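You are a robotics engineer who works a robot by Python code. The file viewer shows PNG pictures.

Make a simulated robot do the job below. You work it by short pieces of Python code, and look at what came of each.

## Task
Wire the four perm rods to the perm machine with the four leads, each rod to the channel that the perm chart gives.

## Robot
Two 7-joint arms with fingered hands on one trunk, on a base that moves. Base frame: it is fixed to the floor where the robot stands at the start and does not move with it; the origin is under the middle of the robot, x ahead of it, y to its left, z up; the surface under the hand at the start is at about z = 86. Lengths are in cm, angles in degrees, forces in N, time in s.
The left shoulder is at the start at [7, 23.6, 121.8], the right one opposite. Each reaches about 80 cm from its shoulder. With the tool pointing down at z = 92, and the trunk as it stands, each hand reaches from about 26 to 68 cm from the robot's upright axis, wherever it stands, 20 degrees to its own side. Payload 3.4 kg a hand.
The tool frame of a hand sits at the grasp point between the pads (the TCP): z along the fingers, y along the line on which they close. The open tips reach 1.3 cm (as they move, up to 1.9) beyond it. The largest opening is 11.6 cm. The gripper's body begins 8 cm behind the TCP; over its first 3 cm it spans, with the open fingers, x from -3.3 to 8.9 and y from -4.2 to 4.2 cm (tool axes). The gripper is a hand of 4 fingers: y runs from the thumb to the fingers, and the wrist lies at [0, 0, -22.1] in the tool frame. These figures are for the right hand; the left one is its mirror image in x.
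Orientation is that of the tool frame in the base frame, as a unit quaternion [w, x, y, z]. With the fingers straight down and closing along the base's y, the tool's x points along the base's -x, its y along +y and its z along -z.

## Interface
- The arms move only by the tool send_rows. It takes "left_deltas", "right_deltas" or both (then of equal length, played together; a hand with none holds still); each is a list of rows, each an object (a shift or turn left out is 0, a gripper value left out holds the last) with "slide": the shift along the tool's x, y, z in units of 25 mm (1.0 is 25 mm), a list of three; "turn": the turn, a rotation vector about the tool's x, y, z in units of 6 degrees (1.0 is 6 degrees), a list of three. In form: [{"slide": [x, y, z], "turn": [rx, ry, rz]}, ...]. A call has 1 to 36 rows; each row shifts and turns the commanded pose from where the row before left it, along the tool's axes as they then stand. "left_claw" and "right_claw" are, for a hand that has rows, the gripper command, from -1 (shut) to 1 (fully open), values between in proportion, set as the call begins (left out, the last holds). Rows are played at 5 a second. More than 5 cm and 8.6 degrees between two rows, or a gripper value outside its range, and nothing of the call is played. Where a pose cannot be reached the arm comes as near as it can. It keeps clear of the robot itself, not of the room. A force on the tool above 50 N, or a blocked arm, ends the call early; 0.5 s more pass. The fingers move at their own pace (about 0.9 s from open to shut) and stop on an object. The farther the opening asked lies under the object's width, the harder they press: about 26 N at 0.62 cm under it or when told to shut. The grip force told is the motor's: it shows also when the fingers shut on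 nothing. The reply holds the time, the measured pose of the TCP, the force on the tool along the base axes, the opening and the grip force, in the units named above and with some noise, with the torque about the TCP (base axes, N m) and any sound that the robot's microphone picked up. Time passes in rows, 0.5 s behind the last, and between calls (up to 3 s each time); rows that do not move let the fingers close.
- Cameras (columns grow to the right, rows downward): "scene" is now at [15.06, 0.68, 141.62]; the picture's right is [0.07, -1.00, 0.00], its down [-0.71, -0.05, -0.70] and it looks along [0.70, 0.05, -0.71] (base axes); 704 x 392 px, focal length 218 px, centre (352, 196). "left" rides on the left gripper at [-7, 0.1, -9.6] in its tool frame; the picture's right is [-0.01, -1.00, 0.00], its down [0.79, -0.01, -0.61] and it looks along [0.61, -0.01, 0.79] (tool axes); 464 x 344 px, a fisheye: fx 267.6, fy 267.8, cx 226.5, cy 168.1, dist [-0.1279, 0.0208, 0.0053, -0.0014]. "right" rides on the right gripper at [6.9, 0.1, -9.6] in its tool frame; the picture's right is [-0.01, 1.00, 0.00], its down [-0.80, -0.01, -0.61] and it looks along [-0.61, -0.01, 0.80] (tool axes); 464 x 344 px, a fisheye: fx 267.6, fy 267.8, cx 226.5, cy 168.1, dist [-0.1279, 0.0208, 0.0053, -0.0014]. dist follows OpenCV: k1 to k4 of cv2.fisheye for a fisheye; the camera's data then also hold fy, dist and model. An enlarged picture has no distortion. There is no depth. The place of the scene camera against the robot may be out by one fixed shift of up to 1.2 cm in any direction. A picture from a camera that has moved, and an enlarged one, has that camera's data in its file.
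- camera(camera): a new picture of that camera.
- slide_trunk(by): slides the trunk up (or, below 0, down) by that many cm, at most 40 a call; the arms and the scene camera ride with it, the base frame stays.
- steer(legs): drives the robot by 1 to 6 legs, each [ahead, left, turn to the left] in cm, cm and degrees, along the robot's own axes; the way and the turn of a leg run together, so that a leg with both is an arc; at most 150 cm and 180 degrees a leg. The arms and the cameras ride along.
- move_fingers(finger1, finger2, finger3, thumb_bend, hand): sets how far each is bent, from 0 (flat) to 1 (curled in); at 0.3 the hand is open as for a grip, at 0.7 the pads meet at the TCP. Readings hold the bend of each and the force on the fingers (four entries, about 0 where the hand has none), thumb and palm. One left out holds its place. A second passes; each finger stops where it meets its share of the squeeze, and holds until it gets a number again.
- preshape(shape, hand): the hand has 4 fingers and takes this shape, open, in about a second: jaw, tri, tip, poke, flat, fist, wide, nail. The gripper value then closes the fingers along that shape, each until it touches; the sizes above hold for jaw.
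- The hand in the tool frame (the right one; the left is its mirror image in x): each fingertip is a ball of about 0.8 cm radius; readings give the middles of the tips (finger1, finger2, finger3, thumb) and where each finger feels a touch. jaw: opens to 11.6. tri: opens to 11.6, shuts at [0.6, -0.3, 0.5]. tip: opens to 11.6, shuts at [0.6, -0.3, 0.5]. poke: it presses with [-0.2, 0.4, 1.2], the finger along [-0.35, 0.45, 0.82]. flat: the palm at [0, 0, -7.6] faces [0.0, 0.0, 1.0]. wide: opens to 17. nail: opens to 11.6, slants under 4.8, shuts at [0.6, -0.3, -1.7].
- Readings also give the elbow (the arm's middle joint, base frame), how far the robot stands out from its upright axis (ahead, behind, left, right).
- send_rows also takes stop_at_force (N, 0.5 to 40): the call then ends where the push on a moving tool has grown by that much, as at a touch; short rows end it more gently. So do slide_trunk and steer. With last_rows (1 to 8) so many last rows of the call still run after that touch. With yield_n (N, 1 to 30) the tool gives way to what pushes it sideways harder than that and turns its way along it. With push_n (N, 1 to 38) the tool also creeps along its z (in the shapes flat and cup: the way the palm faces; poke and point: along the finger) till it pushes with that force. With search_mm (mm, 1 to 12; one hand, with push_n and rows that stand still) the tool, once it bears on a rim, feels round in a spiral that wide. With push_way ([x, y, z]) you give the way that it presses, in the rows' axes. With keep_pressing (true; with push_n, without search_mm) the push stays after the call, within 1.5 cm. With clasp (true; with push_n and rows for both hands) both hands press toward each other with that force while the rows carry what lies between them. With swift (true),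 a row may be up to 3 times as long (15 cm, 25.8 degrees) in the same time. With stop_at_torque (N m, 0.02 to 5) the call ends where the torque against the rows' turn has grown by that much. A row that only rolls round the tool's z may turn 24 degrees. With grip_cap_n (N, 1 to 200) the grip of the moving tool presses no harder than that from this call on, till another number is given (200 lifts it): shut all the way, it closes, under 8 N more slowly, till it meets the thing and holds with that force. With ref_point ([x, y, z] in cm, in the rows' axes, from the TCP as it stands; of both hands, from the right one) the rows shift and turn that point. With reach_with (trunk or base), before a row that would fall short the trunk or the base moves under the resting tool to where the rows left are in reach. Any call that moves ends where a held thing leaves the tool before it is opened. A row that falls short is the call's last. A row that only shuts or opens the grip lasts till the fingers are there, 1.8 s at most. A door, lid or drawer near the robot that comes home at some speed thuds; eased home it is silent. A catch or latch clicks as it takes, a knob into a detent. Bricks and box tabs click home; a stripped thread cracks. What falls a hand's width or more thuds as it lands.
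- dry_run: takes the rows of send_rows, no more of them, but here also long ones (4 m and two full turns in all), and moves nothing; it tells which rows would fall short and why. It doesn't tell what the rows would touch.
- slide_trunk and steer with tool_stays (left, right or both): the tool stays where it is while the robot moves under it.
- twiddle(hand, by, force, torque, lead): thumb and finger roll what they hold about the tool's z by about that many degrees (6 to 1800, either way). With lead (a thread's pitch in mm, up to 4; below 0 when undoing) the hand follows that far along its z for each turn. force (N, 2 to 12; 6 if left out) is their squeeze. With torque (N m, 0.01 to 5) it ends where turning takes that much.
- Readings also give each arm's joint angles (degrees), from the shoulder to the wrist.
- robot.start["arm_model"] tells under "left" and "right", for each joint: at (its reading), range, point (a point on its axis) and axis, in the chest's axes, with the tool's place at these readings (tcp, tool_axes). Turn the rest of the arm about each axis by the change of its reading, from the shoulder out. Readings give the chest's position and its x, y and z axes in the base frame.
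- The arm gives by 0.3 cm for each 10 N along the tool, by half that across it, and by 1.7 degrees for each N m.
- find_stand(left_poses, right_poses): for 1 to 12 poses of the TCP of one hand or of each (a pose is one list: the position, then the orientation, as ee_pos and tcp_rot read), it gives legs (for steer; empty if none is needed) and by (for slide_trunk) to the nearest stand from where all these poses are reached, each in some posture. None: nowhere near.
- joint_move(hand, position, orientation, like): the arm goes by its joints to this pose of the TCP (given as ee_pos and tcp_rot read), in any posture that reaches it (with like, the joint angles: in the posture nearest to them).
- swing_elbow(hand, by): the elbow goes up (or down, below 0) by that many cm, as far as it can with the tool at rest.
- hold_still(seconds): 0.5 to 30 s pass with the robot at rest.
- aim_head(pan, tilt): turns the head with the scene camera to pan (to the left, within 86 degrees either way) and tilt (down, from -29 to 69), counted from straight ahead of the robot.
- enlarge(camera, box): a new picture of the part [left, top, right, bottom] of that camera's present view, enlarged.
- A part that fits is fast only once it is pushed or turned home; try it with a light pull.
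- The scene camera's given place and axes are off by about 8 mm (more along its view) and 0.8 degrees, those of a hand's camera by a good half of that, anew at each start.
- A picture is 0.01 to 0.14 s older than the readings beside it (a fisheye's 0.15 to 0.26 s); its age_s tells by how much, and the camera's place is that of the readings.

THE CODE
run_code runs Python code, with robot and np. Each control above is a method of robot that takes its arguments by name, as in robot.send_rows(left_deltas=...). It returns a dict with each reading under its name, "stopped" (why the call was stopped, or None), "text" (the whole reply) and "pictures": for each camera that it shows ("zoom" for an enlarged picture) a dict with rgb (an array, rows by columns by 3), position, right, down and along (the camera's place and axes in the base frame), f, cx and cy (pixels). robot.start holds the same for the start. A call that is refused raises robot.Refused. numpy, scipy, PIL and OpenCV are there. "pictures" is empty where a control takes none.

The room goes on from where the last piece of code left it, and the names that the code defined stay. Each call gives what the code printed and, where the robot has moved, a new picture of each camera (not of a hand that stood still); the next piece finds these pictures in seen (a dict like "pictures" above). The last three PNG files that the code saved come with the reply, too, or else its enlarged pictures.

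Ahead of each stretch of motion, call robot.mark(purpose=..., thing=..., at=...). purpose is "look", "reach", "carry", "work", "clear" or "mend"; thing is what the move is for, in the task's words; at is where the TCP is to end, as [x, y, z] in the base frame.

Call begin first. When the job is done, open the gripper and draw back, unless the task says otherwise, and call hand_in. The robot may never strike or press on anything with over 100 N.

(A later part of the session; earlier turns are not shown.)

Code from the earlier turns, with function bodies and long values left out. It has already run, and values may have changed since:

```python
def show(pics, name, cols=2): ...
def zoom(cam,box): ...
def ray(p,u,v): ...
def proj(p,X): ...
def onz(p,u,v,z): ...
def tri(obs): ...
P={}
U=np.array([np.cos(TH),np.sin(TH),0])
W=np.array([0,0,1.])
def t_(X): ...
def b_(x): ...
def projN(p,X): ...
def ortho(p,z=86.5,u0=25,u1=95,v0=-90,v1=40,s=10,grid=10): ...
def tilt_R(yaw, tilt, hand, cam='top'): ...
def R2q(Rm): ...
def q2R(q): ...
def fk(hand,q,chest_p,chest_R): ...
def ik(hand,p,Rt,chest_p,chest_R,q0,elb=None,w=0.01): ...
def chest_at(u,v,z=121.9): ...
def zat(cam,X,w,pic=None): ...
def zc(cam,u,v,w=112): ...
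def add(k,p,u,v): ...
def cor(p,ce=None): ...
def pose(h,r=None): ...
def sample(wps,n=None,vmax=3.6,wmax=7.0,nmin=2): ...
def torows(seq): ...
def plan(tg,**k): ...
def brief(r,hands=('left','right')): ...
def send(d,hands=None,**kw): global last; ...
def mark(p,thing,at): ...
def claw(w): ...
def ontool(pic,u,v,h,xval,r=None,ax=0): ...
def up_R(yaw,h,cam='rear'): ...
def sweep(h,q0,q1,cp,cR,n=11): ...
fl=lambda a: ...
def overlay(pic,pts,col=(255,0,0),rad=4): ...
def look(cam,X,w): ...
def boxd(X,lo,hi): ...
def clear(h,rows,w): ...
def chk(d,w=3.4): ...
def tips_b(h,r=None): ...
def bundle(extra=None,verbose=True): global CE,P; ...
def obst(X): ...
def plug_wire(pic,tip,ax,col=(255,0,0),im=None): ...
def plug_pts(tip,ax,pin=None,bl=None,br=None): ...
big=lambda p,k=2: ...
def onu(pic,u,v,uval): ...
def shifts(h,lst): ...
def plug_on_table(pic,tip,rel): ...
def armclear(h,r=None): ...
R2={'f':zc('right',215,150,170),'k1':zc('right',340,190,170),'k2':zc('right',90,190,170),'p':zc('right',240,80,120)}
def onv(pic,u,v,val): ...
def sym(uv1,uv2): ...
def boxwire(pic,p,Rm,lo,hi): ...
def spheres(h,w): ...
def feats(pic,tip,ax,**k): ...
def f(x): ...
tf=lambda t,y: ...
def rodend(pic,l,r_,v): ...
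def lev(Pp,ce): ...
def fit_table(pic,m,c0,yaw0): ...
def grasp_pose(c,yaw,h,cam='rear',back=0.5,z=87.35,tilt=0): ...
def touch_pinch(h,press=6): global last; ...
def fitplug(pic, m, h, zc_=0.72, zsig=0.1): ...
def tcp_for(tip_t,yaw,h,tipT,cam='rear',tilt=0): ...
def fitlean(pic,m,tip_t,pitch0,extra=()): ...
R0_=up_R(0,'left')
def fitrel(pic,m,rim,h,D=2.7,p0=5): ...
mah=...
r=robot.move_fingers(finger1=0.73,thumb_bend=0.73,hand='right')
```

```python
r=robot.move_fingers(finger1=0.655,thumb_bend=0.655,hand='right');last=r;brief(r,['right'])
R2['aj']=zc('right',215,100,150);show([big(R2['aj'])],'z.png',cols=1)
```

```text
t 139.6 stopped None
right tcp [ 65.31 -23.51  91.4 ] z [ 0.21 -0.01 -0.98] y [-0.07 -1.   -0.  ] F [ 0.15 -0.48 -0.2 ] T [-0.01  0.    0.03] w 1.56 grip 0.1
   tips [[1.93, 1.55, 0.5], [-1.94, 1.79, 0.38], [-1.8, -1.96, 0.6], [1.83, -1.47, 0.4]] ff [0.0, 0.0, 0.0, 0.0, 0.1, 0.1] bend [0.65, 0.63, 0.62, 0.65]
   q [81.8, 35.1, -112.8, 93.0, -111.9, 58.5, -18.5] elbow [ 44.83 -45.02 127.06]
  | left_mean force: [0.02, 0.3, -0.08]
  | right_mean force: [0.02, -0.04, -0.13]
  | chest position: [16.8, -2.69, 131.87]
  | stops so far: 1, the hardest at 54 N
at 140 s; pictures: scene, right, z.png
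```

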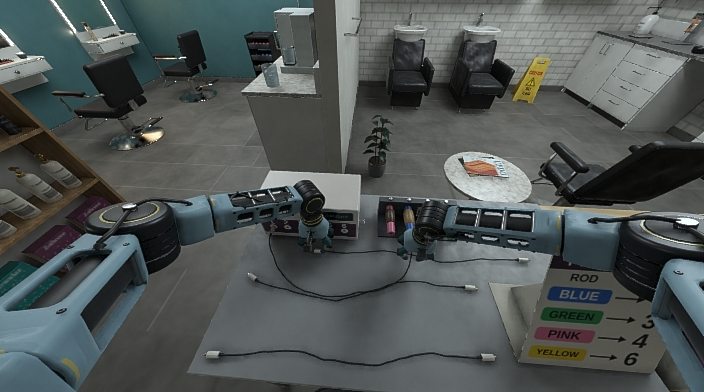

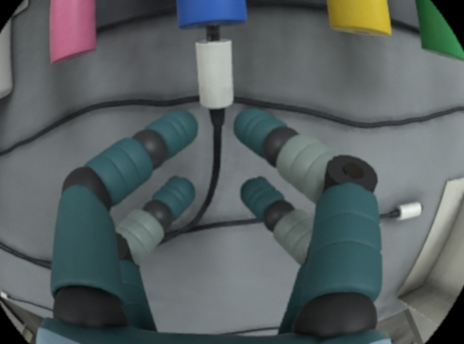

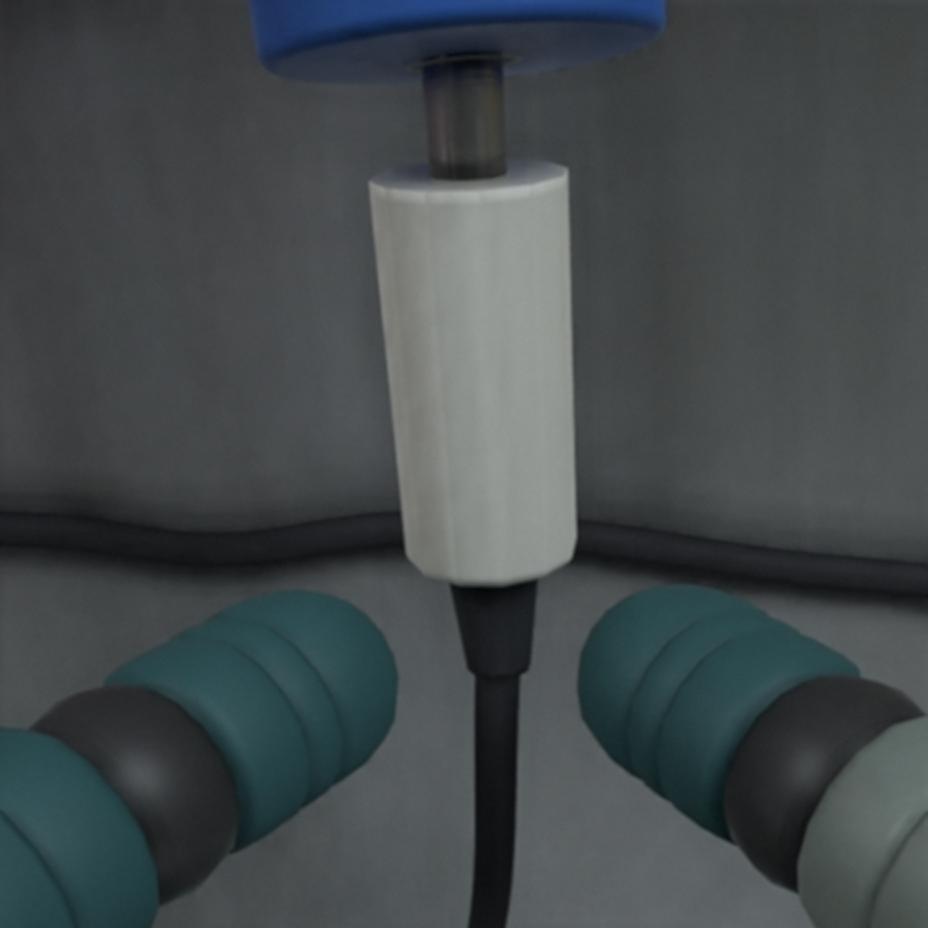

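```python
maj=dict(pin_u=465/2,front_l=368/2,front_r=569/2,front_v=160/2,front_w=194/2,back_l=404/2,back_r=577/2,back_v=587/2,rel_v=680/2,rel_u=498/2)
tipR,axR=fitrel(R2['aj'],maj,dict(l=256/2,r=665/2,v=52/2),'right',2.7,12)
sl=tipR-axR*4.4;mv=sl-np.array([1.88,0.12,0.42]);print(mv)
r=robot.send_rows(right_deltas=[{'slide':fl(mv/2.5*.6)},{'slide':fl(mv/2.5*.4)}]);last=r
r=robot.move_fingers(finger1=0.675,thumb_bend=0.675,hand='right');last=r;brief(r,['right'])
R2['ak']=zc('right',215,100,150);show([big(R2['ak'])],'z.png',cols=1)
```

```text
face [ 71.62 -23.98  91.33] pitch 11.4 yaw -3.1 depth 0.16 res [-1.7  0.5  0.  -0.9 -0.3  0.9 -0.7  1.7 -0.3 -0.3  1.2  0.  -0.3 -0.2 -1. ]
   sleeve in tool [1.96 0.1  1.27] tip in tool [6.3  0.03 1.31] axis [ 1.   -0.02  0.01]
[ 0.03 -0.02  0.85]
t 141.3 stopped None
right tcp [ 65.54 -23.36  90.55] z [ 0.21 -0.01 -0.98] y [-0.07 -1.   -0.  ] F [0.51 0.56 0.2 ] T [-0.01 -0.02  0.07] w 0.99 grip 0.0
   tips [[1.84, 1.22, 0.54], [-1.94, 1.79, 0.38], [-1.8, -1.96, 0.6], [1.92, -1.19, 0.38]] ff [0.0, 0.0, 0.0, 0.1, 0.1, 0.1] bend [0.67, 0.63, 0.62, 0.66]
   q [80.8, 34.2, -112.9, 91.2, -112.2, 57.6, -18.9] elbow [ 44.7  -44.89 126.78]
  | left_mean force: [-0.04, 0.39, -0.25]
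  | right_mean force: [0.17, 0.21, -0.34]
  | chest position: [16.8, -2.69, 131.87]
  | stops so far: 1, the hardest at 54 N
at 141 s; pictures: scene, right, z.png
```

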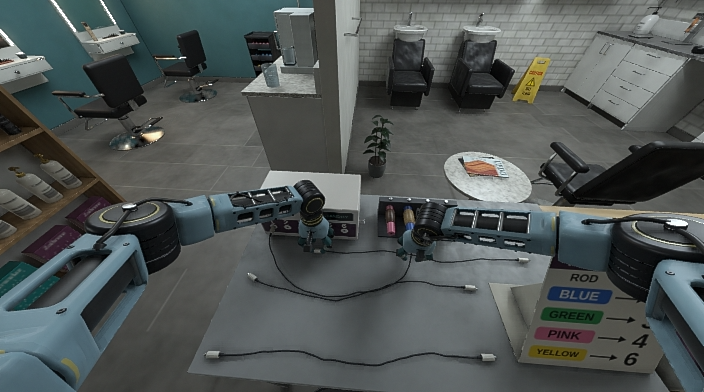

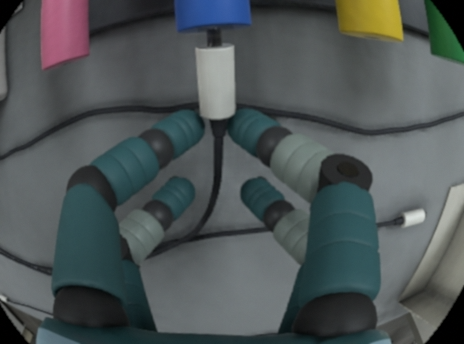

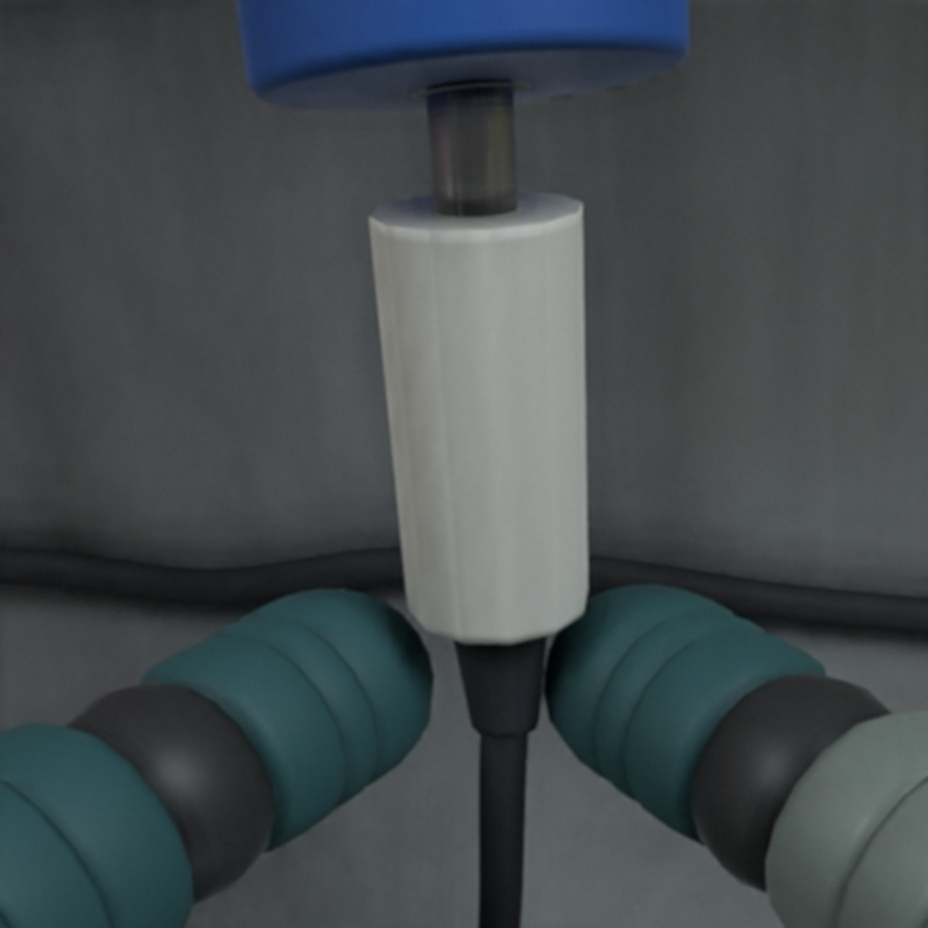

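```python
mark('work','right plug of the first lead into the blue rod',P['blue']-U*5.3+W*.4)
r=send({'right_deltas':[{'slide':[0,0.03,0]}]+[{}]*4},push_n=3.5,push_way=[1,0,0])
R2['al']=zc('right',215,100,150)
t_ok=r.get('right_touch');print(t_ok)
show([big(R2['al'])],'z.png',cols=1)
```

```text
t 142.9 stopped None
right tcp [ 65.97 -23.65  90.8 ] z [ 0.21 -0.01 -0.98] y [-0.07 -1.   -0.  ] F [-1.13  0.71  0.1 ] T [ 0.05 -0.02  0.02] w 1.09 grip 1.1
   tips [[1.88, 1.33, 0.51], [-1.94, 1.79, 0.38], [-1.8, -1.96, 0.6], [1.9, -1.28, 0.61]] ff [1.2, 0.0, 0.1, 0.0, 0.9, 0.0] bend [0.66, 0.63, 0.62, 0.68]
   q [80.8, 34.0, -112.6, 90.0, -111.5, 57.6, -20.0] elbow [ 45.16 -44.9  126.71]
  | left_mean force: [0.02, -0.07, 0.0]
  | right_mean force: [-0.66, -0.25, 0.08]
  | right_touch: [[2.22, 0.68, 0.52], -, -, [2.2, -0.69, 0.5]]
  | right joints allow a turn about the tool's z of: [200.0, -150.0]
  | chest position: [16.77, -2.7, 131.87]
  | stops so far: 1, the hardest at 54 N
[[2.22, 0.68, 0.52], None, None, [2.2, -0.69, 0.5]]
at 143 s; pictures: scene, right, z.png
```

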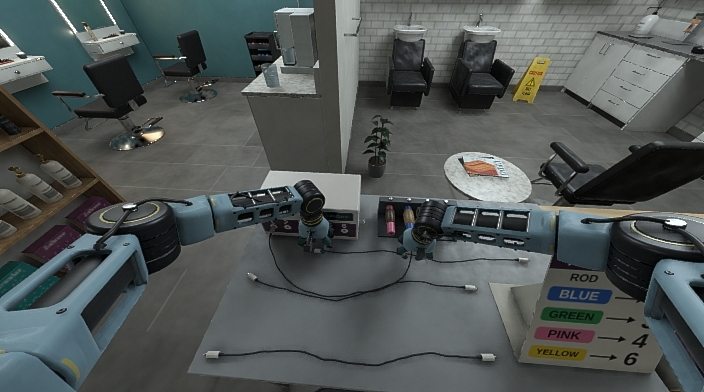

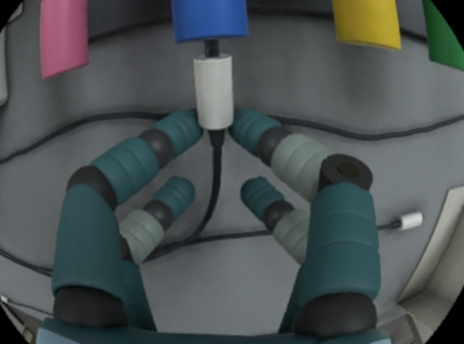

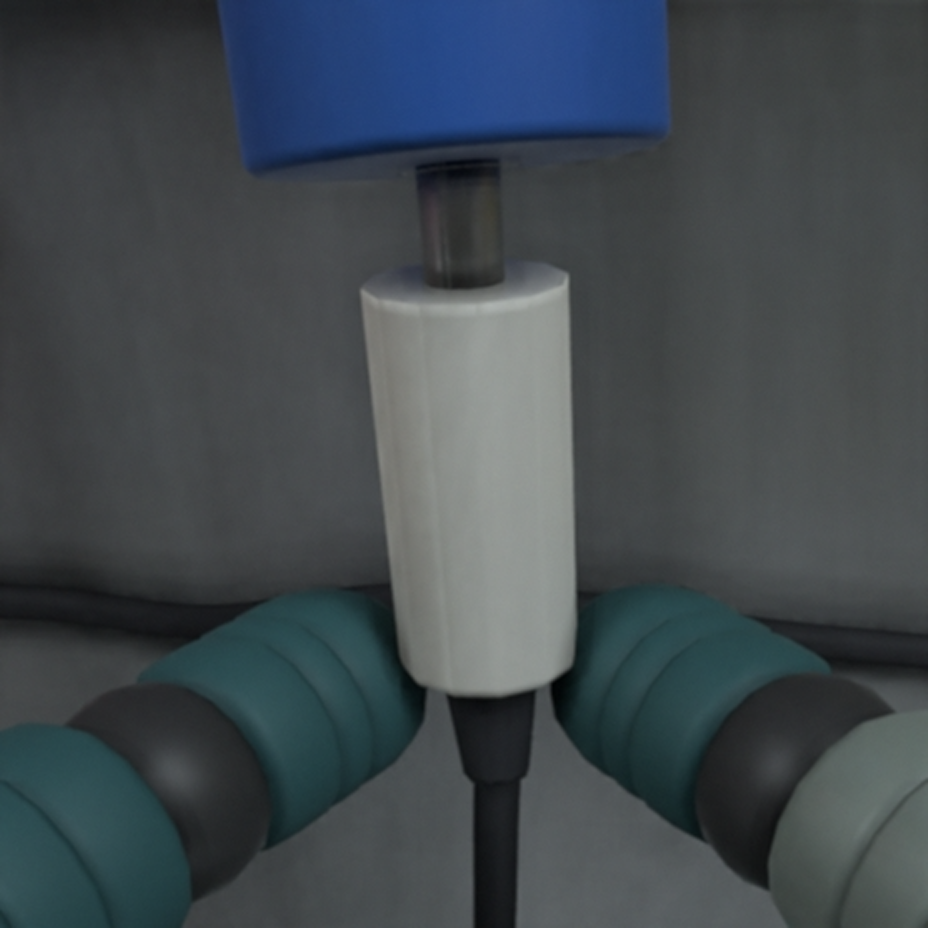

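```python
r=robot.send_rows(right_deltas=[{'slide':[-0.15/2.5,0,0]}]);last=r
r=robot.move_fingers(finger1=0.715,thumb_bend=0.715,hand='right');last=r;brief(r,['right'])
R2['am']=zc('right',215,100,150);show([big(R2['am'])],'z.png',cols=1)
```

```text
t 144.3 stopped None
right tcp [ 65.69 -23.63  90.71] z [ 0.21 -0.01 -0.98] y [-0.07 -1.   -0.  ] F [-1.99  0.37  0.8 ] T [-0.02  0.03 -0.04] w 0.37 grip 3.6
   tips [[1.89, 1.03, 0.62], [-1.94, 1.79, 0.38], [-1.8, -1.96, 0.6], [1.91, -0.82, 0.59]] ff [3.0, 0.0, 0.0, 0.1, 4.7, 0.0] bend [0.68, 0.63, 0.62, 0.7]
   q [80.8, 34.2, -112.7, 90.5, -111.8, 57.6, -19.7] elbow [ 45.   -44.66 126.71]
  | left_mean force: [-0.04, 0.05, 0.03]
  | right_mean force: [-1.64, -0.18, 0.12]
  | right_touch: [[2.01, 0.47, 0.4], -, -, [2.33, -0.38, 0.53]]
  | chest position: [16.78, -2.82, 131.79]
  | stops so far: 1, the hardest at 54 N
at 144 s; pictures: scene, right, z.png
```

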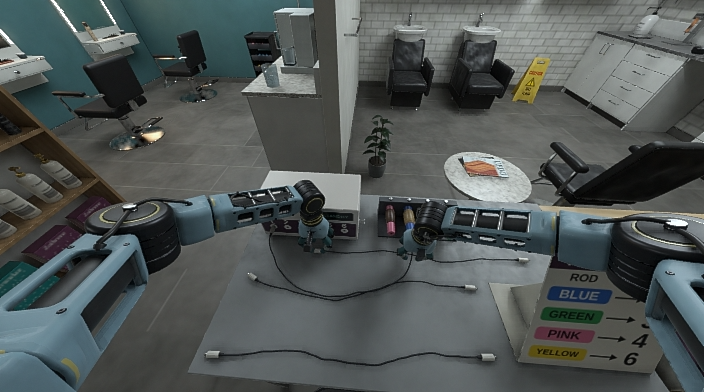

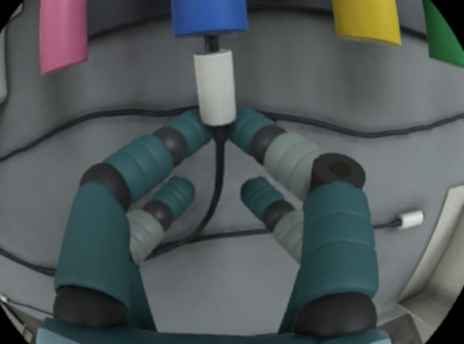

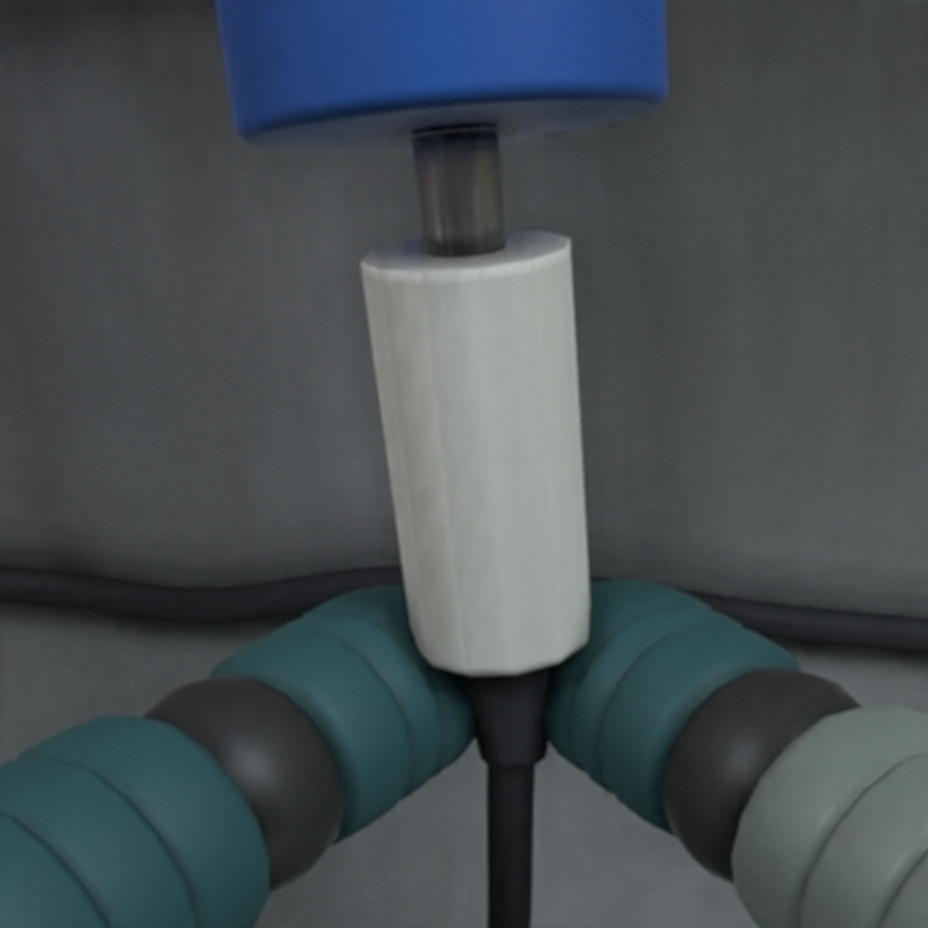

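```python
mam=dict(pin_u=456/2,front_l=360/2,front_r=571/2,front_v=232/2,front_w=272/2,back_l=410/2,back_r=591/2,back_v=678/2,rel_v=768/2,rel_u=513/2)
tipR,axR=fitrel(R2['am'],mam,dict(l=234/2,r=668/2,v=125/2),'right',2.7,10)
def swing(h,tipT,axT,pitch_end=1.5,yaw_end=-0.5,push=3,n=5):
    Rm=pose(h)[1];want=Rm.T@b_((np.cos(np.radians(pitch_end))*np.cos(np.radians(yaw_end)),np.sin(np.radians(yaw_end)),np.sin(np.radians(pitch_end))))
    c=np.cross(axT,want);rv=np.degrees(np.arcsin(np.linalg.norm(c)))*c/np.linalg.norm(c);print('swing',rv)
    w=np.minimum(np.arange(n)+.6,n-np.arange(n)-.4).clip(0,1.2);w/=w.sum()
    return send({h+'_deltas':[{'turn':fl(rv*k/6)} for k in w]+[{}]},ref_point=fl(tipT),push_n=push,push_way=fl(axT))
r=swing('right',tipR,axR)
R2['an']=zc('right',215,100,150);show([big(R2['an'])],'z.png',cols=1)
```

```text
face [ 71.53 -23.96  91.3 ] pitch 9.9 yaw -0.9 depth 0.16 res [-1.7 -0.1 -0.1 -1.3  0.3  0.9 -0.3  1.1  0.3 -0.6  1.7  0.2 -0.6 -0.1 -1.1]
   sleeve in tool [1.64 0.23 0.3 ] tip in tool [ 5.98 -0.01  0.46] axis [ 1.   -0.05  0.04]
swing [-0.43 -8.34 -0.5 ]
t 146.0 stopped None
right tcp [ 65.69 -23.64  91.49] z [ 0.07 -0.01 -1.  ] y [-0.06 -1.    0.01] F [-1.83  0.53  0.1 ] T [0.02 0.02 0.03] w 0.33 grip 3.7
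   tips [[1.86, 1.04, 0.58], [-1.94, 1.79, 0.38], [-1.8, -1.96, 0.6], [1.91, -0.82, 0.59]] ff [2.6, 0.0, 0.1, 0.0, 4.4, 0.1] bend [0.68, 0.63, 0.62, 0.7]
   q [80.8, 31.8, -109.8, 83.5, -99.6, 62.9, -30.5] elbow [ 45.48 -43.58 127.13]
  | right_touch: [[1.98, 0.54, 0.4], -, -, [2.27, -0.27, 0.52]]
  | right joints allow a turn about the tool's z of: [200.0, -140.0]
  | chest position: [16.79, -2.81, 131.79]
  | stops so far: 1, the hardest at 54 N
at 146 s; pictures: scene, right, z.png
```

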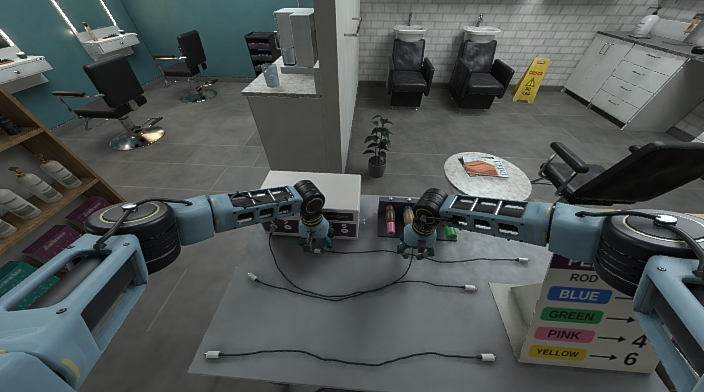

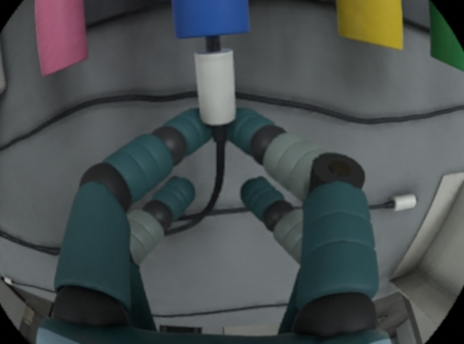

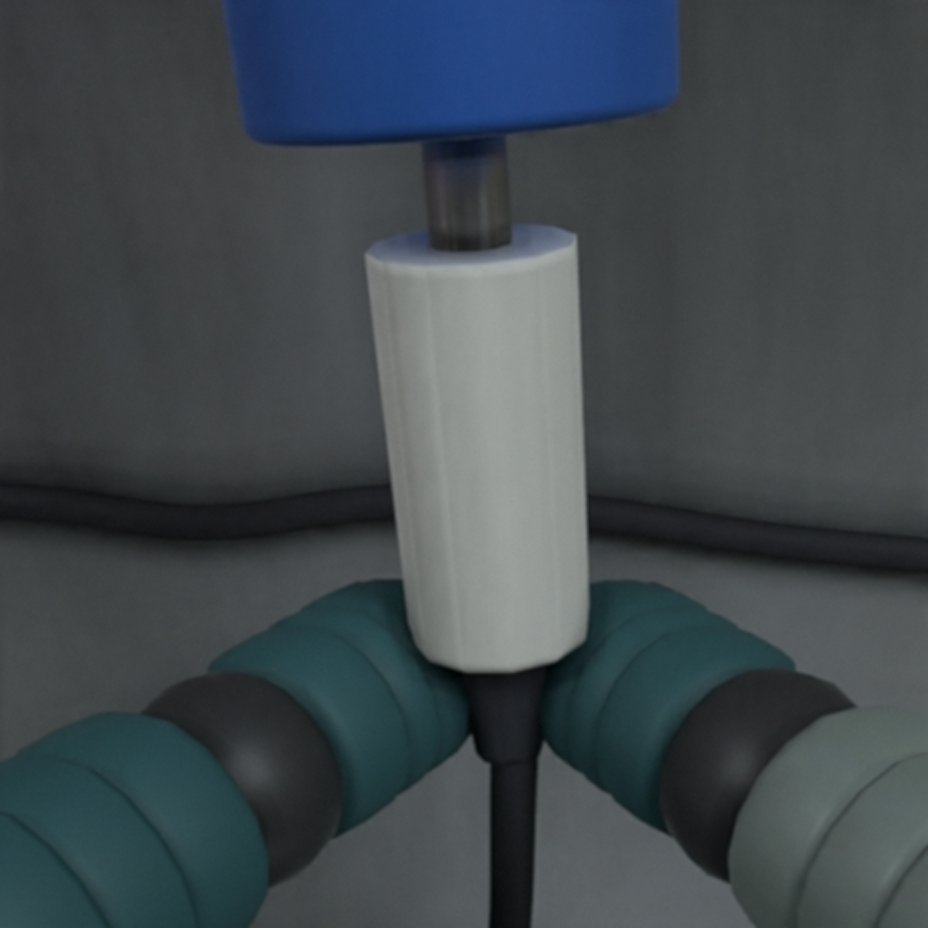

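```python
r=send({'right_deltas':shifts('right',[(.15,0,0.012)]*12)},stop_at_force=13)
R2['ao']=zc('right',215,100,150);show([big(R2['ao'])],'z.png',cols=1)
```

```text
t 148.8 stopped stopped in row 11 (right hand): the force on the tool changed by as much as was asked; the commanded pose now lies on the row's line, as far along as the tool got
right tcp [ 66.29 -23.59  91.53] z [ 0.05 -0.01 -1.  ] y [-0.06 -1.    0.01] F [-6.2   0.15 -0.4 ] T [0.05 0.03 0.01] w 0.33 grip 5.3
   tips [[1.86, 1.13, 0.57], [-1.94, 1.79, 0.38], [-1.8, -1.96, 0.6], [1.75, -0.81, 0.55]] ff [4.4, 0.1, 0.0, 0.0, 5.7, 0.0] bend [0.68, 0.63, 0.62, 0.7]
   q [80.3, 30.1, -109.1, 79.9, -98.0, 63.7, -33.1] elbow [ 46.03 -43.23 126.57]
  | right_touch: [[2.16, 0.59, 0.41], -, -, [2.33, -0.36, 0.59]]
  | right joints allow a turn about the tool's z of: [210.0, -140.0]
  | chest position: [16.72, -2.74, 131.86]
  | heard: snap
  | stops so far: 1, the hardest at 54 N
  | stopped in row 11 (right hand): the force on the tool changed by as much as was asked; the commanded pose now lies on the row's line, as far along as the tool got
at 149 s; pictures: scene, right, z.png
```

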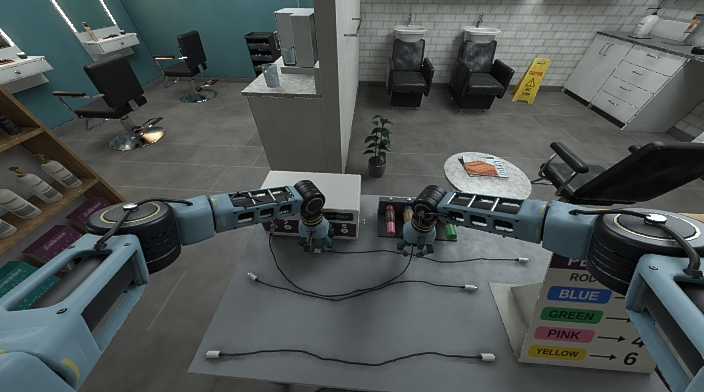

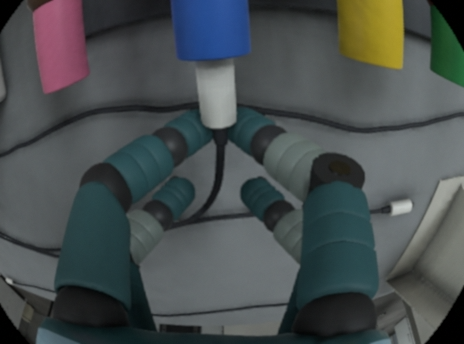

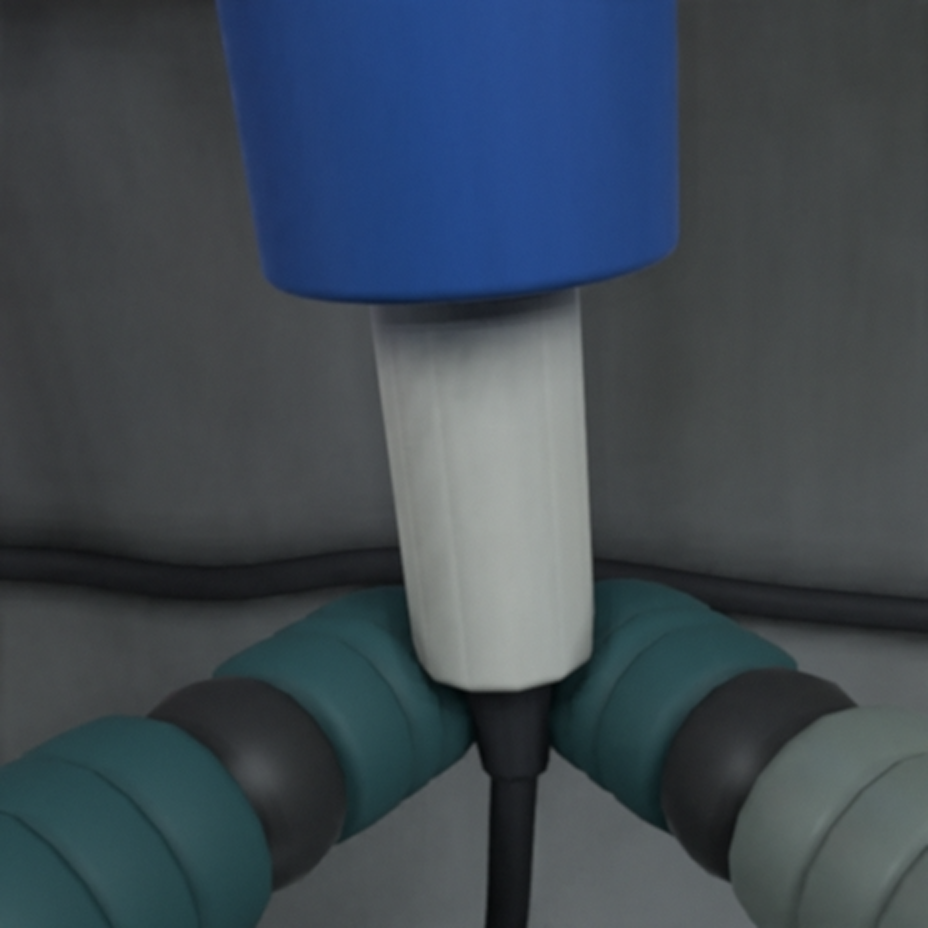

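```python
pr,Rr=pose('right');pl,Rl=pose('left')
RRw=up_R(-85,'right','front');wr=b_((60,-35,99))
Lw=[(b_((66.2,6.1,88.6)),R0_),(b_((66.15,6.1,87.6)),R0_)]
Rw=[(pr+b_((-.7,0,2.8)),Rr),(b_((63.5,-27,97.5)),up_R(-30,'right','front')),(wr,RRw)]
n=16
sl_=sample([pose('left')]+Lw,n=6);sl2=sample([sl_[-1],(b_((63.0,6.1,87.6)),R0_)],n=6);
R88=tilt_R(88,-2.5,'left','under')
dl=torows(sl_)+torows(sl2)
dr=shifts('right',[(-.25,0,0),(0,0,0)])+torows(sample([(pr+b_((-.25,0,0)),Rr)]+Rw,n=15))
sl3=sample([sl2[-1],(b_((62.7,6.1,89.6)),R0_)],n=3)
dl=[{}]*2+dl+torows(sl3)
d={'left_deltas':dl,'right_deltas':dr};print(len(dl),len(dr));chk(d,1.0)
```

```text
17 17
left 17 rows; clearance {'machine': (1.8, 'neck', 5), 'table': (0.3, 'tip', 13)}
right 17 rows; clearance {'rods': (2.7, 'mid', 1), 'rack': (9.4, 'camera', 0), 'chart': (5.4, 'camera', 16), 'table': (4.1, 'tip', 0)}
every row is in reach
at 149 s; pictures: scene
```

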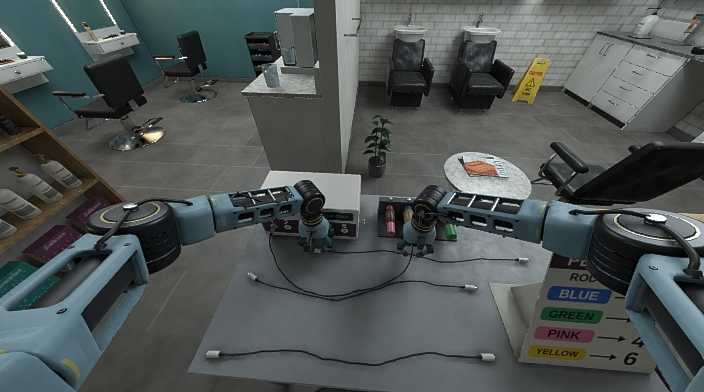

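```python
gh,_=grasp_pose((63.4,6.1,0),88,'left',back=2.0,z=89.3,tilt=-2.5)
sl3=sample([sl2[-1],(b_((62.6,6.1,89.3)),R0_),(b_((62.8,4.2,89.9)),up_R(45,'left')),(gh,R88)],n=18)
dl=[{}]*2+torows(sl_)+torows(sl2)+torows(sl3)+[{}]
dr=dr+[{}]*(len(dl)-len(dr));d={'left_deltas':dl,'right_deltas':dr};chk(d,1.0)
print(max(np.linalg.norm(x.get('turn',[0]))*6 for x in dl))
mark('reach','left plug of the second lead',gh)
r=send(d,left_claw=claw(0.7),right_claw=claw(2.0));armclear('right')
Lq=zc('left',222,170,130);show([big(Lq)],'z.png',cols=1)
```

```text
left 33 rows; clearance {'machine': (1.8, 'knuckle', 29), 'table': (0.3, 'tip', 13)}
right 33 rows; clearance {'rods': (2.7, 'mid', 1), 'rack': (9.4, 'camera', 0), 'chart': (5.4, 'camera', 16), 'table': (4.1, 'tip', 0)}
every row is in reach
5.716562585459463
t 155.8 stopped None
left tcp [63.24  2.19 89.36] z [-0.   -0.04 -1.  ] y [ 1.   -0.03  0.  ] F [0.51 0.56 1.1 ] T [ 0.01 -0.01  0.02] w 0.68 grip 0.1
   tips [[-1.91, 1.08, 0.41], [1.86, 1.07, 0.56], [1.91, -1.12, 0.51], [-1.95, -1.1, 0.38]] ff [0.0, 0.0, 0.0, 0.1, 0.0, 0.1] bend [0.68, 0.68, 0.68, 0.67]
   q [63.4, 27.7, -89.8, 80.3, 69.6, -72.3, 53.5] elbow [ 44.57  25.71 120.57]
right tcp [ 60.36 -35.14  98.99] z [ 0.01  0.   -1.  ] y [-1.   -0.09 -0.01] F [-0.92 -0.21  0.  ] T [-0.02  0.02 -0.03] w 2.14 grip 0.1
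   tips [[1.93, 1.95, 0.56], [-1.94, 1.79, 0.38], [-1.96, -1.84, 0.58], [1.81, -1.88, 0.51]] ff [0.0, 0.0, 0.1, 0.0, 0.0, 0.0] bend [0.63, 0.63, 0.63, 0.62]
   q [86.9, 59.4, -105.7, 104.2, -96.7, 71.9, 40.9] elbow [ 37.28 -53.61 130.51]
  | left joints allow a turn about the tool's z of: [220.0, -120.0]
  | right joints allow a turn about the tool's z of: [130.0, -210.0]
  | chest position: [16.71, -2.85, 132.23]
  | stops so far: 1, the hardest at 54 N
forearm axis to chart 13.0
at 156 s; pictures: scene, right, left, z.png
```

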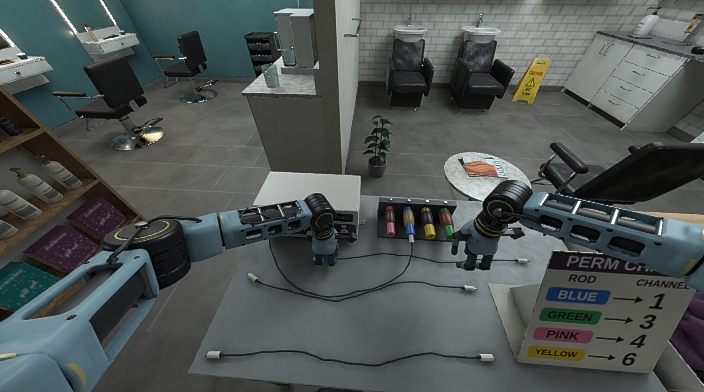

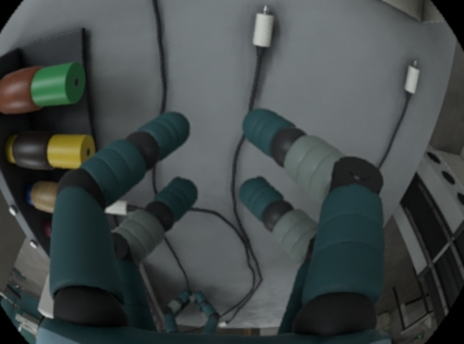

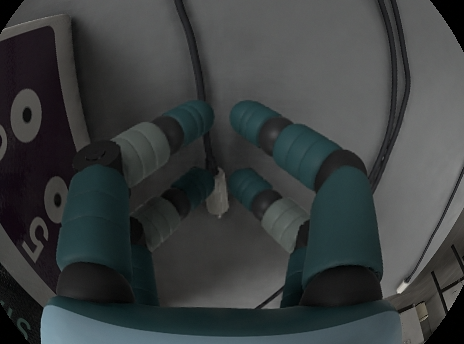

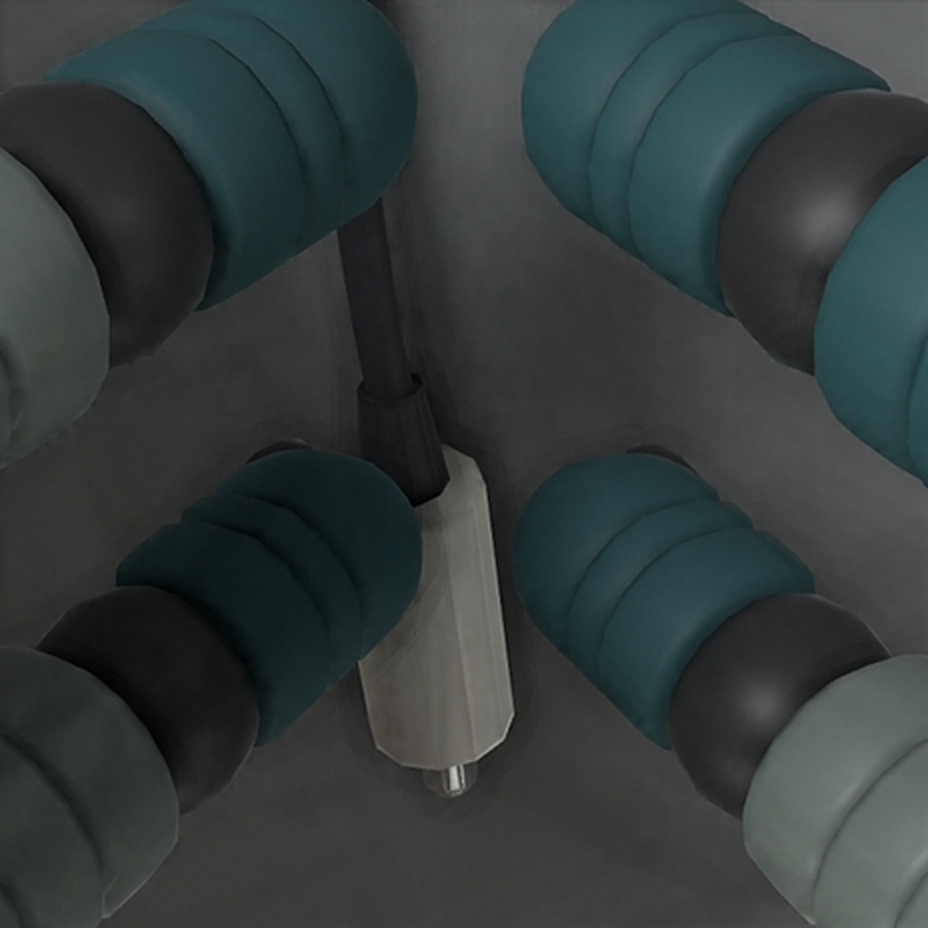

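```python
c,yaw=plug_on_table(Lq,(451/2,799/2),(390/2,387/2))
c,yaw=fit_table(Lq,dict(pin_v=799/2,pin_u=451/2,front_v=772/2,front_r=515/2,front_l=367/2,rel_u=390/2,rel_v=371/2),c,yaw)
g,Rg=grasp_pose(c,yaw,'left',back=1.4+0.62,z=87.8,tilt=-2.5);print(t_(g))
d=plan({'left':[(g+W*.9,Rg),(g,Rg)]},n=4);chk(d,1.6)
r=send(d,left_claw=claw(1.6))
r=send({'left_deltas':[{'slide':[0,0,0.05]}]*8},stop_at_force=3)
Lr=zc('left',222,185,130);show([big(Lr)],'z.png',cols=1)
```

```text
plug centre [63.83  6.1  86.7 ] yaw 93.8 len 4.91
centre [63.82  6.09] yaw 94.0 [-2.7 -0.4  0.7 -0.7  1.   0.1  1.4]
[64.1   2.16 87.8 ]
left 4 rows; clearance {'machine': (0.9, 'knuckle', 2), 'table': (0.4, 'tip', 3)}
every row is in reach
t 157.0 stopped None
left tcp [64.07  2.04 87.86] z [-0.   -0.05 -1.  ] y [ 1.    0.07 -0.01] F [0.16 0.16 0.  ] T [ 0.01 -0.03  0.02] w 1.62 grip 0.1
   tips [[-1.91, 1.62, 0.53], [1.83, 1.63, 0.52], [1.82, -1.6, 0.53], [-1.89, -1.66, 0.34]] ff [0.0, 0.0, 0.0, 0.1, 0.0, 0.0] bend [0.65, 0.64, 0.64, 0.64]
   q [61.7, 25.5, -89.1, 75.2, 69.2, -70.7, 56.6] elbow [ 44.41  24.62 120.04]
  | left joints allow a turn about the tool's z of: [230.0, -120.0]
  | chest position: [16.72, -2.86, 132.23]
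  | stops so far: 1, the hardest at 54 N
t 158.6 stopped stopped in row 6 (left hand): the force on the tool changed by as much as was asked; the commanded pose now lies on the row's line, as far along as the tool got
left tcp [64.25  1.98 87.55] z [-0.   -0.05 -1.  ] y [ 1.    0.07 -0.01] F [ 0.02 -0.54  0.  ] T [-0.03  0.02  0.02] w 1.66 grip 0.0
   tips [[-1.91, 1.62, 0.53], [1.83, 1.63, 0.52], [1.82, -1.6, 0.53], [-1.89, -1.66, 0.34]] ff [0.0, 0.0, 0.0, 0.1, 0.0, 0.1] bend [0.65, 0.64, 0.64, 0.64]
   q [61.4, 25.2, -89.1, 74.7, 69.0, -70.4, 56.4] elbow [ 44.19  24.44 120.02]
  | left joints allow a turn about the tool's z of: [230.0, -120.0]
  | chest position: [16.74, -2.84, 132.22]
  | stops so far: 1, the hardest at 54 N
  | stopped in row 6 (left hand): the force on the tool changed by as much as was asked; the commanded pose now lies on the row's line, as far along as the tool got
at 159 s; pictures: scene, left, z.png
```

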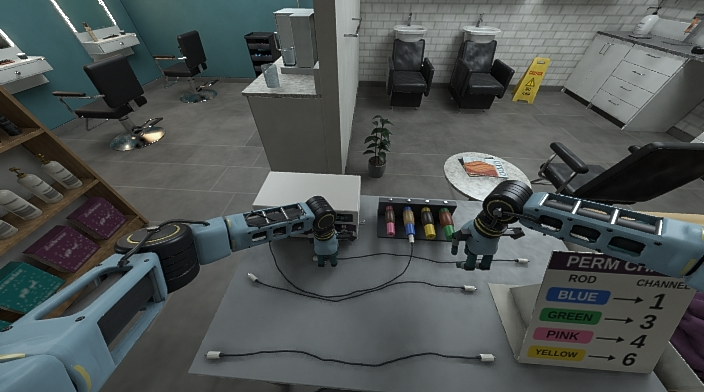

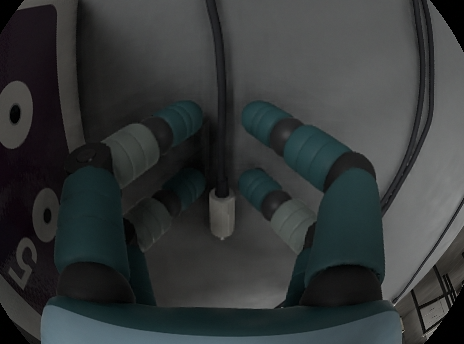

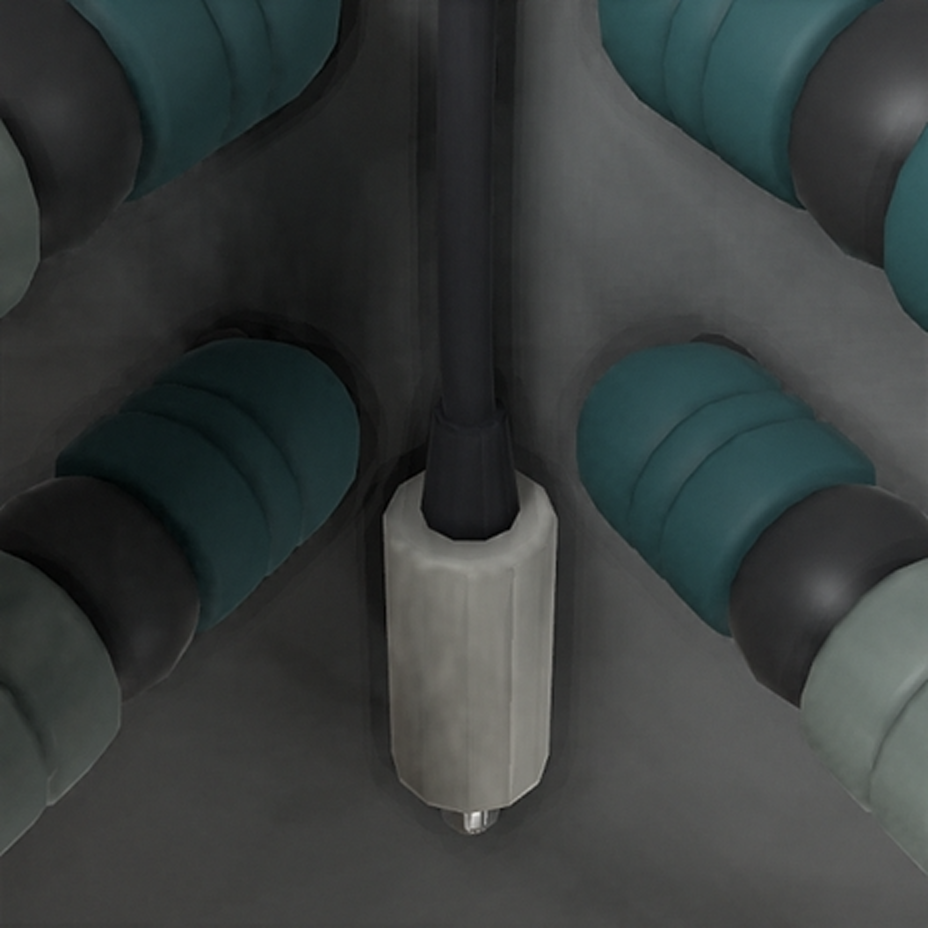

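```python
mr=dict(pin_v=835/2,pin_u=470/2,front_v=812/2,front_l=390/2,front_r=551/2,back_l=383/2,back_r=558/2,rel_u=470/2,rel_v=398/2)
tp,ax=fitplug(Lr,mr,'left',zc_=.75,zsig=.03);print('rear face x',tp[0]-3.7)
adv=tp[0]-3.7-1.88-0.62;print(adv)
r=robot.send_rows(left_deltas=shifts('left',[(adv*np.cos(np.radians(94)),adv*np.sin(np.radians(94)),-.04)]));last=r
r=robot.move_fingers(finger2=0.705,finger3=0.705,hand='left');last=r;brief(r,['left'])
Ls=zc('left',222,185,130);show([big(Ls)],'z.png',cols=1)
```

```text
tipT [6.48 0.01 0.54] z at pinch 0.75 world pitch -0.0 yaw 93.9 res [-1.6  0.1  2.2  1.  -1.   0.3 -0.3 -0.  -0.7  0.1] tip [63.74  8.59 86.69]
rear face x 2.781390599261351
0.2813905992613509
t 160.5 stopped None
left tcp [64.11  2.32 87.63] z [ 0.   -0.04 -1.  ] y [ 1.    0.07 -0.  ] F [-0.87 -1.29  6.3 ] T [ 0.15  0.   -0.01] w 1.7 grip 3.0
   tips [[-1.91, 1.62, 0.53], [1.91, 1.1, 0.68], [1.85, -1.19, 0.57], [-1.89, -1.66, 0.34]] ff [0.0, 3.3, 3.6, 0.0, 0.0, 0.0] bend [0.65, 0.67, 0.67, 0.64]
   q [61.4, 25.6, -89.0, 74.9, 69.0, -70.6, 56.1] elbow [ 44.38  24.58 119.98]
  | left_mean force: [-0.02, -0.53, 5.85]
  | left_touch: [-, [2.33, 1.32, 1.46], [2.32, -1.32, 1.47], -]
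  | right_mean force: [0.13, 0.05, 0.03]
  | chest position: [16.74, -2.87, 132.26]
  | stops so far: 1, the hardest at 54 N
at 161 s; pictures: scene, z.png
```

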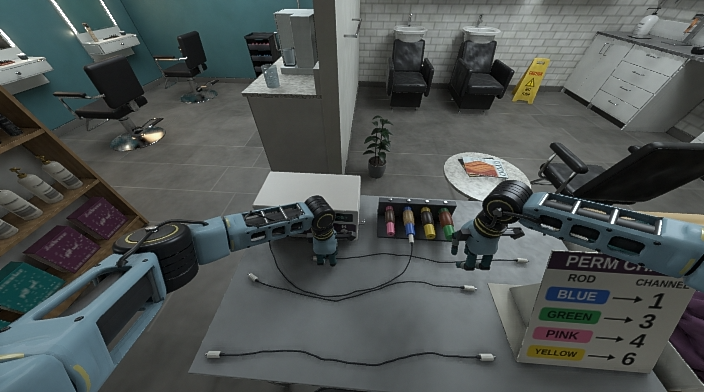

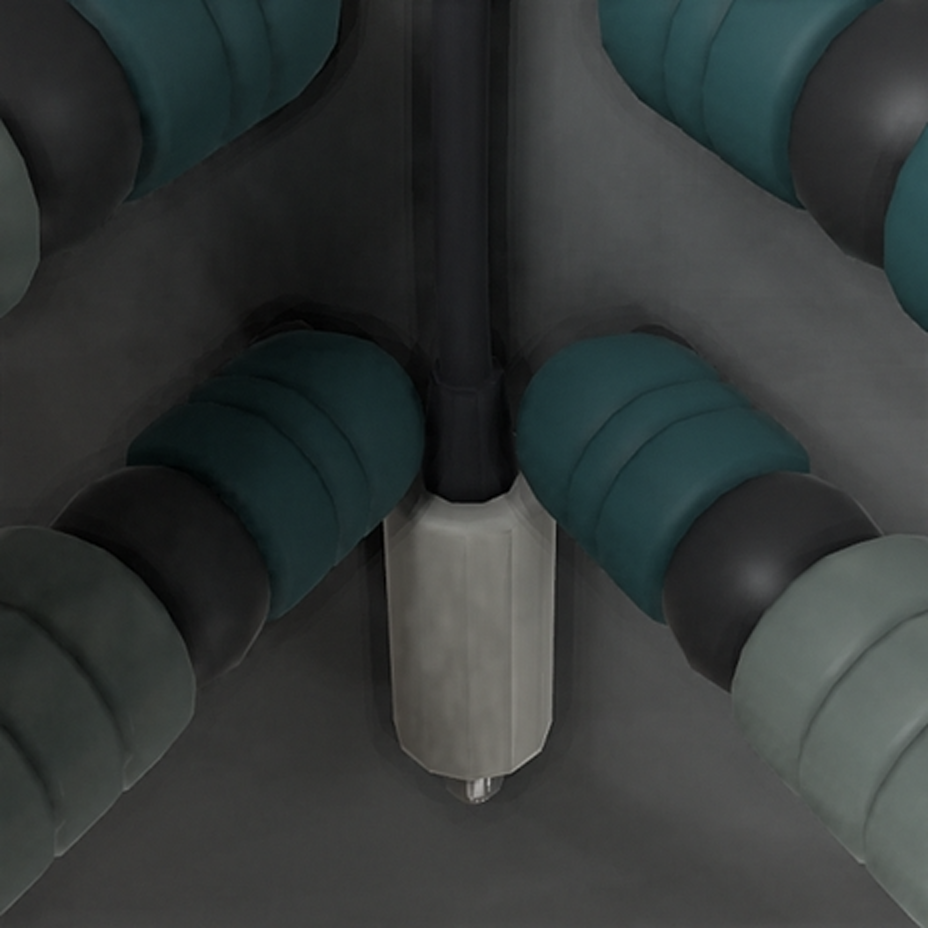

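```python
r=send({'left_deltas':shifts('left',[(0,0,.08),(0,0,.07)])+[{}]})
Lt=zc('left',222,185,130)
mark('carry','left plug of the second lead to channel 3',P['s3']-U*8)
r=send({'left_deltas':shifts('left',[(0,0,.2),(0,0,.5),(0,0,.7)])})
Lu=zc('left',222,185,130);show([Lt,Lu],'z.png')
```

```text
t 161.2 stopped None
left tcp [64.14  2.33 87.67] z [-0.   -0.05 -1.  ] y [ 1.    0.07 -0.  ] F [ 0.78 -0.48  5.2 ] T [ 0.11  0.02 -0.02] w 1.7 grip 2.0
   tips [[-1.91, 1.62, 0.53], [1.85, 1.21, 0.59], [1.9, -1.32, 0.64], [-1.89, -1.66, 0.34]] ff [0.1, 2.5, 2.6, 0.1, 0.0, 0.0] bend [0.65, 0.66, 0.66, 0.64]
   q [61.5, 25.7, -89.0, 74.9, 69.0, -70.6, 56.1] elbow [ 44.38  24.58 119.98]
  | left_touch: [-, [2.36, 1.42, 1.46], [2.28, -1.43, 1.57], -]
  | left joints allow a turn about the tool's z of: [230.0, -120.0]
  | chest position: [16.78, -2.84, 132.26]
  | stops so far: 1, the hardest at 54 N
t 162.3 stopped stopped in row 3 (left hand): the held thing left the tool; the commanded pose is now the measured one
left tcp [64.26  2.42 88.01] z [ 0.   -0.05 -1.  ] y [ 1.    0.07 -0.  ] F [0.26 0.44 0.2 ] T [0.02 0.03 0.03] w 1.7 grip 0.1
   tips [[-1.89, 1.65, 0.34], [1.9, 1.29, 0.79], [1.84, -1.42, 0.78], [-1.89, -1.66, 0.34]] ff [0.0, 0.0, 0.1, 0.0, 0.1, 0.0] bend [0.65, 0.66, 0.65, 0.64]
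   q [61.6, 26.2, -88.4, 75.8, 69.1, -71.2, 56.2] elbow [ 44.45  25.01 119.89]
  | left joints allow a turn about the tool's z of: [230.0, -120.0]
  | chest position: [16.73, -2.92, 132.14]
  | stops so far: 1, the hardest at 54 N
  | stopped in row 3 (left hand): the held thing left the tool; the commanded pose is now the measured one
at 162 s; pictures: scene, left, z.png
```

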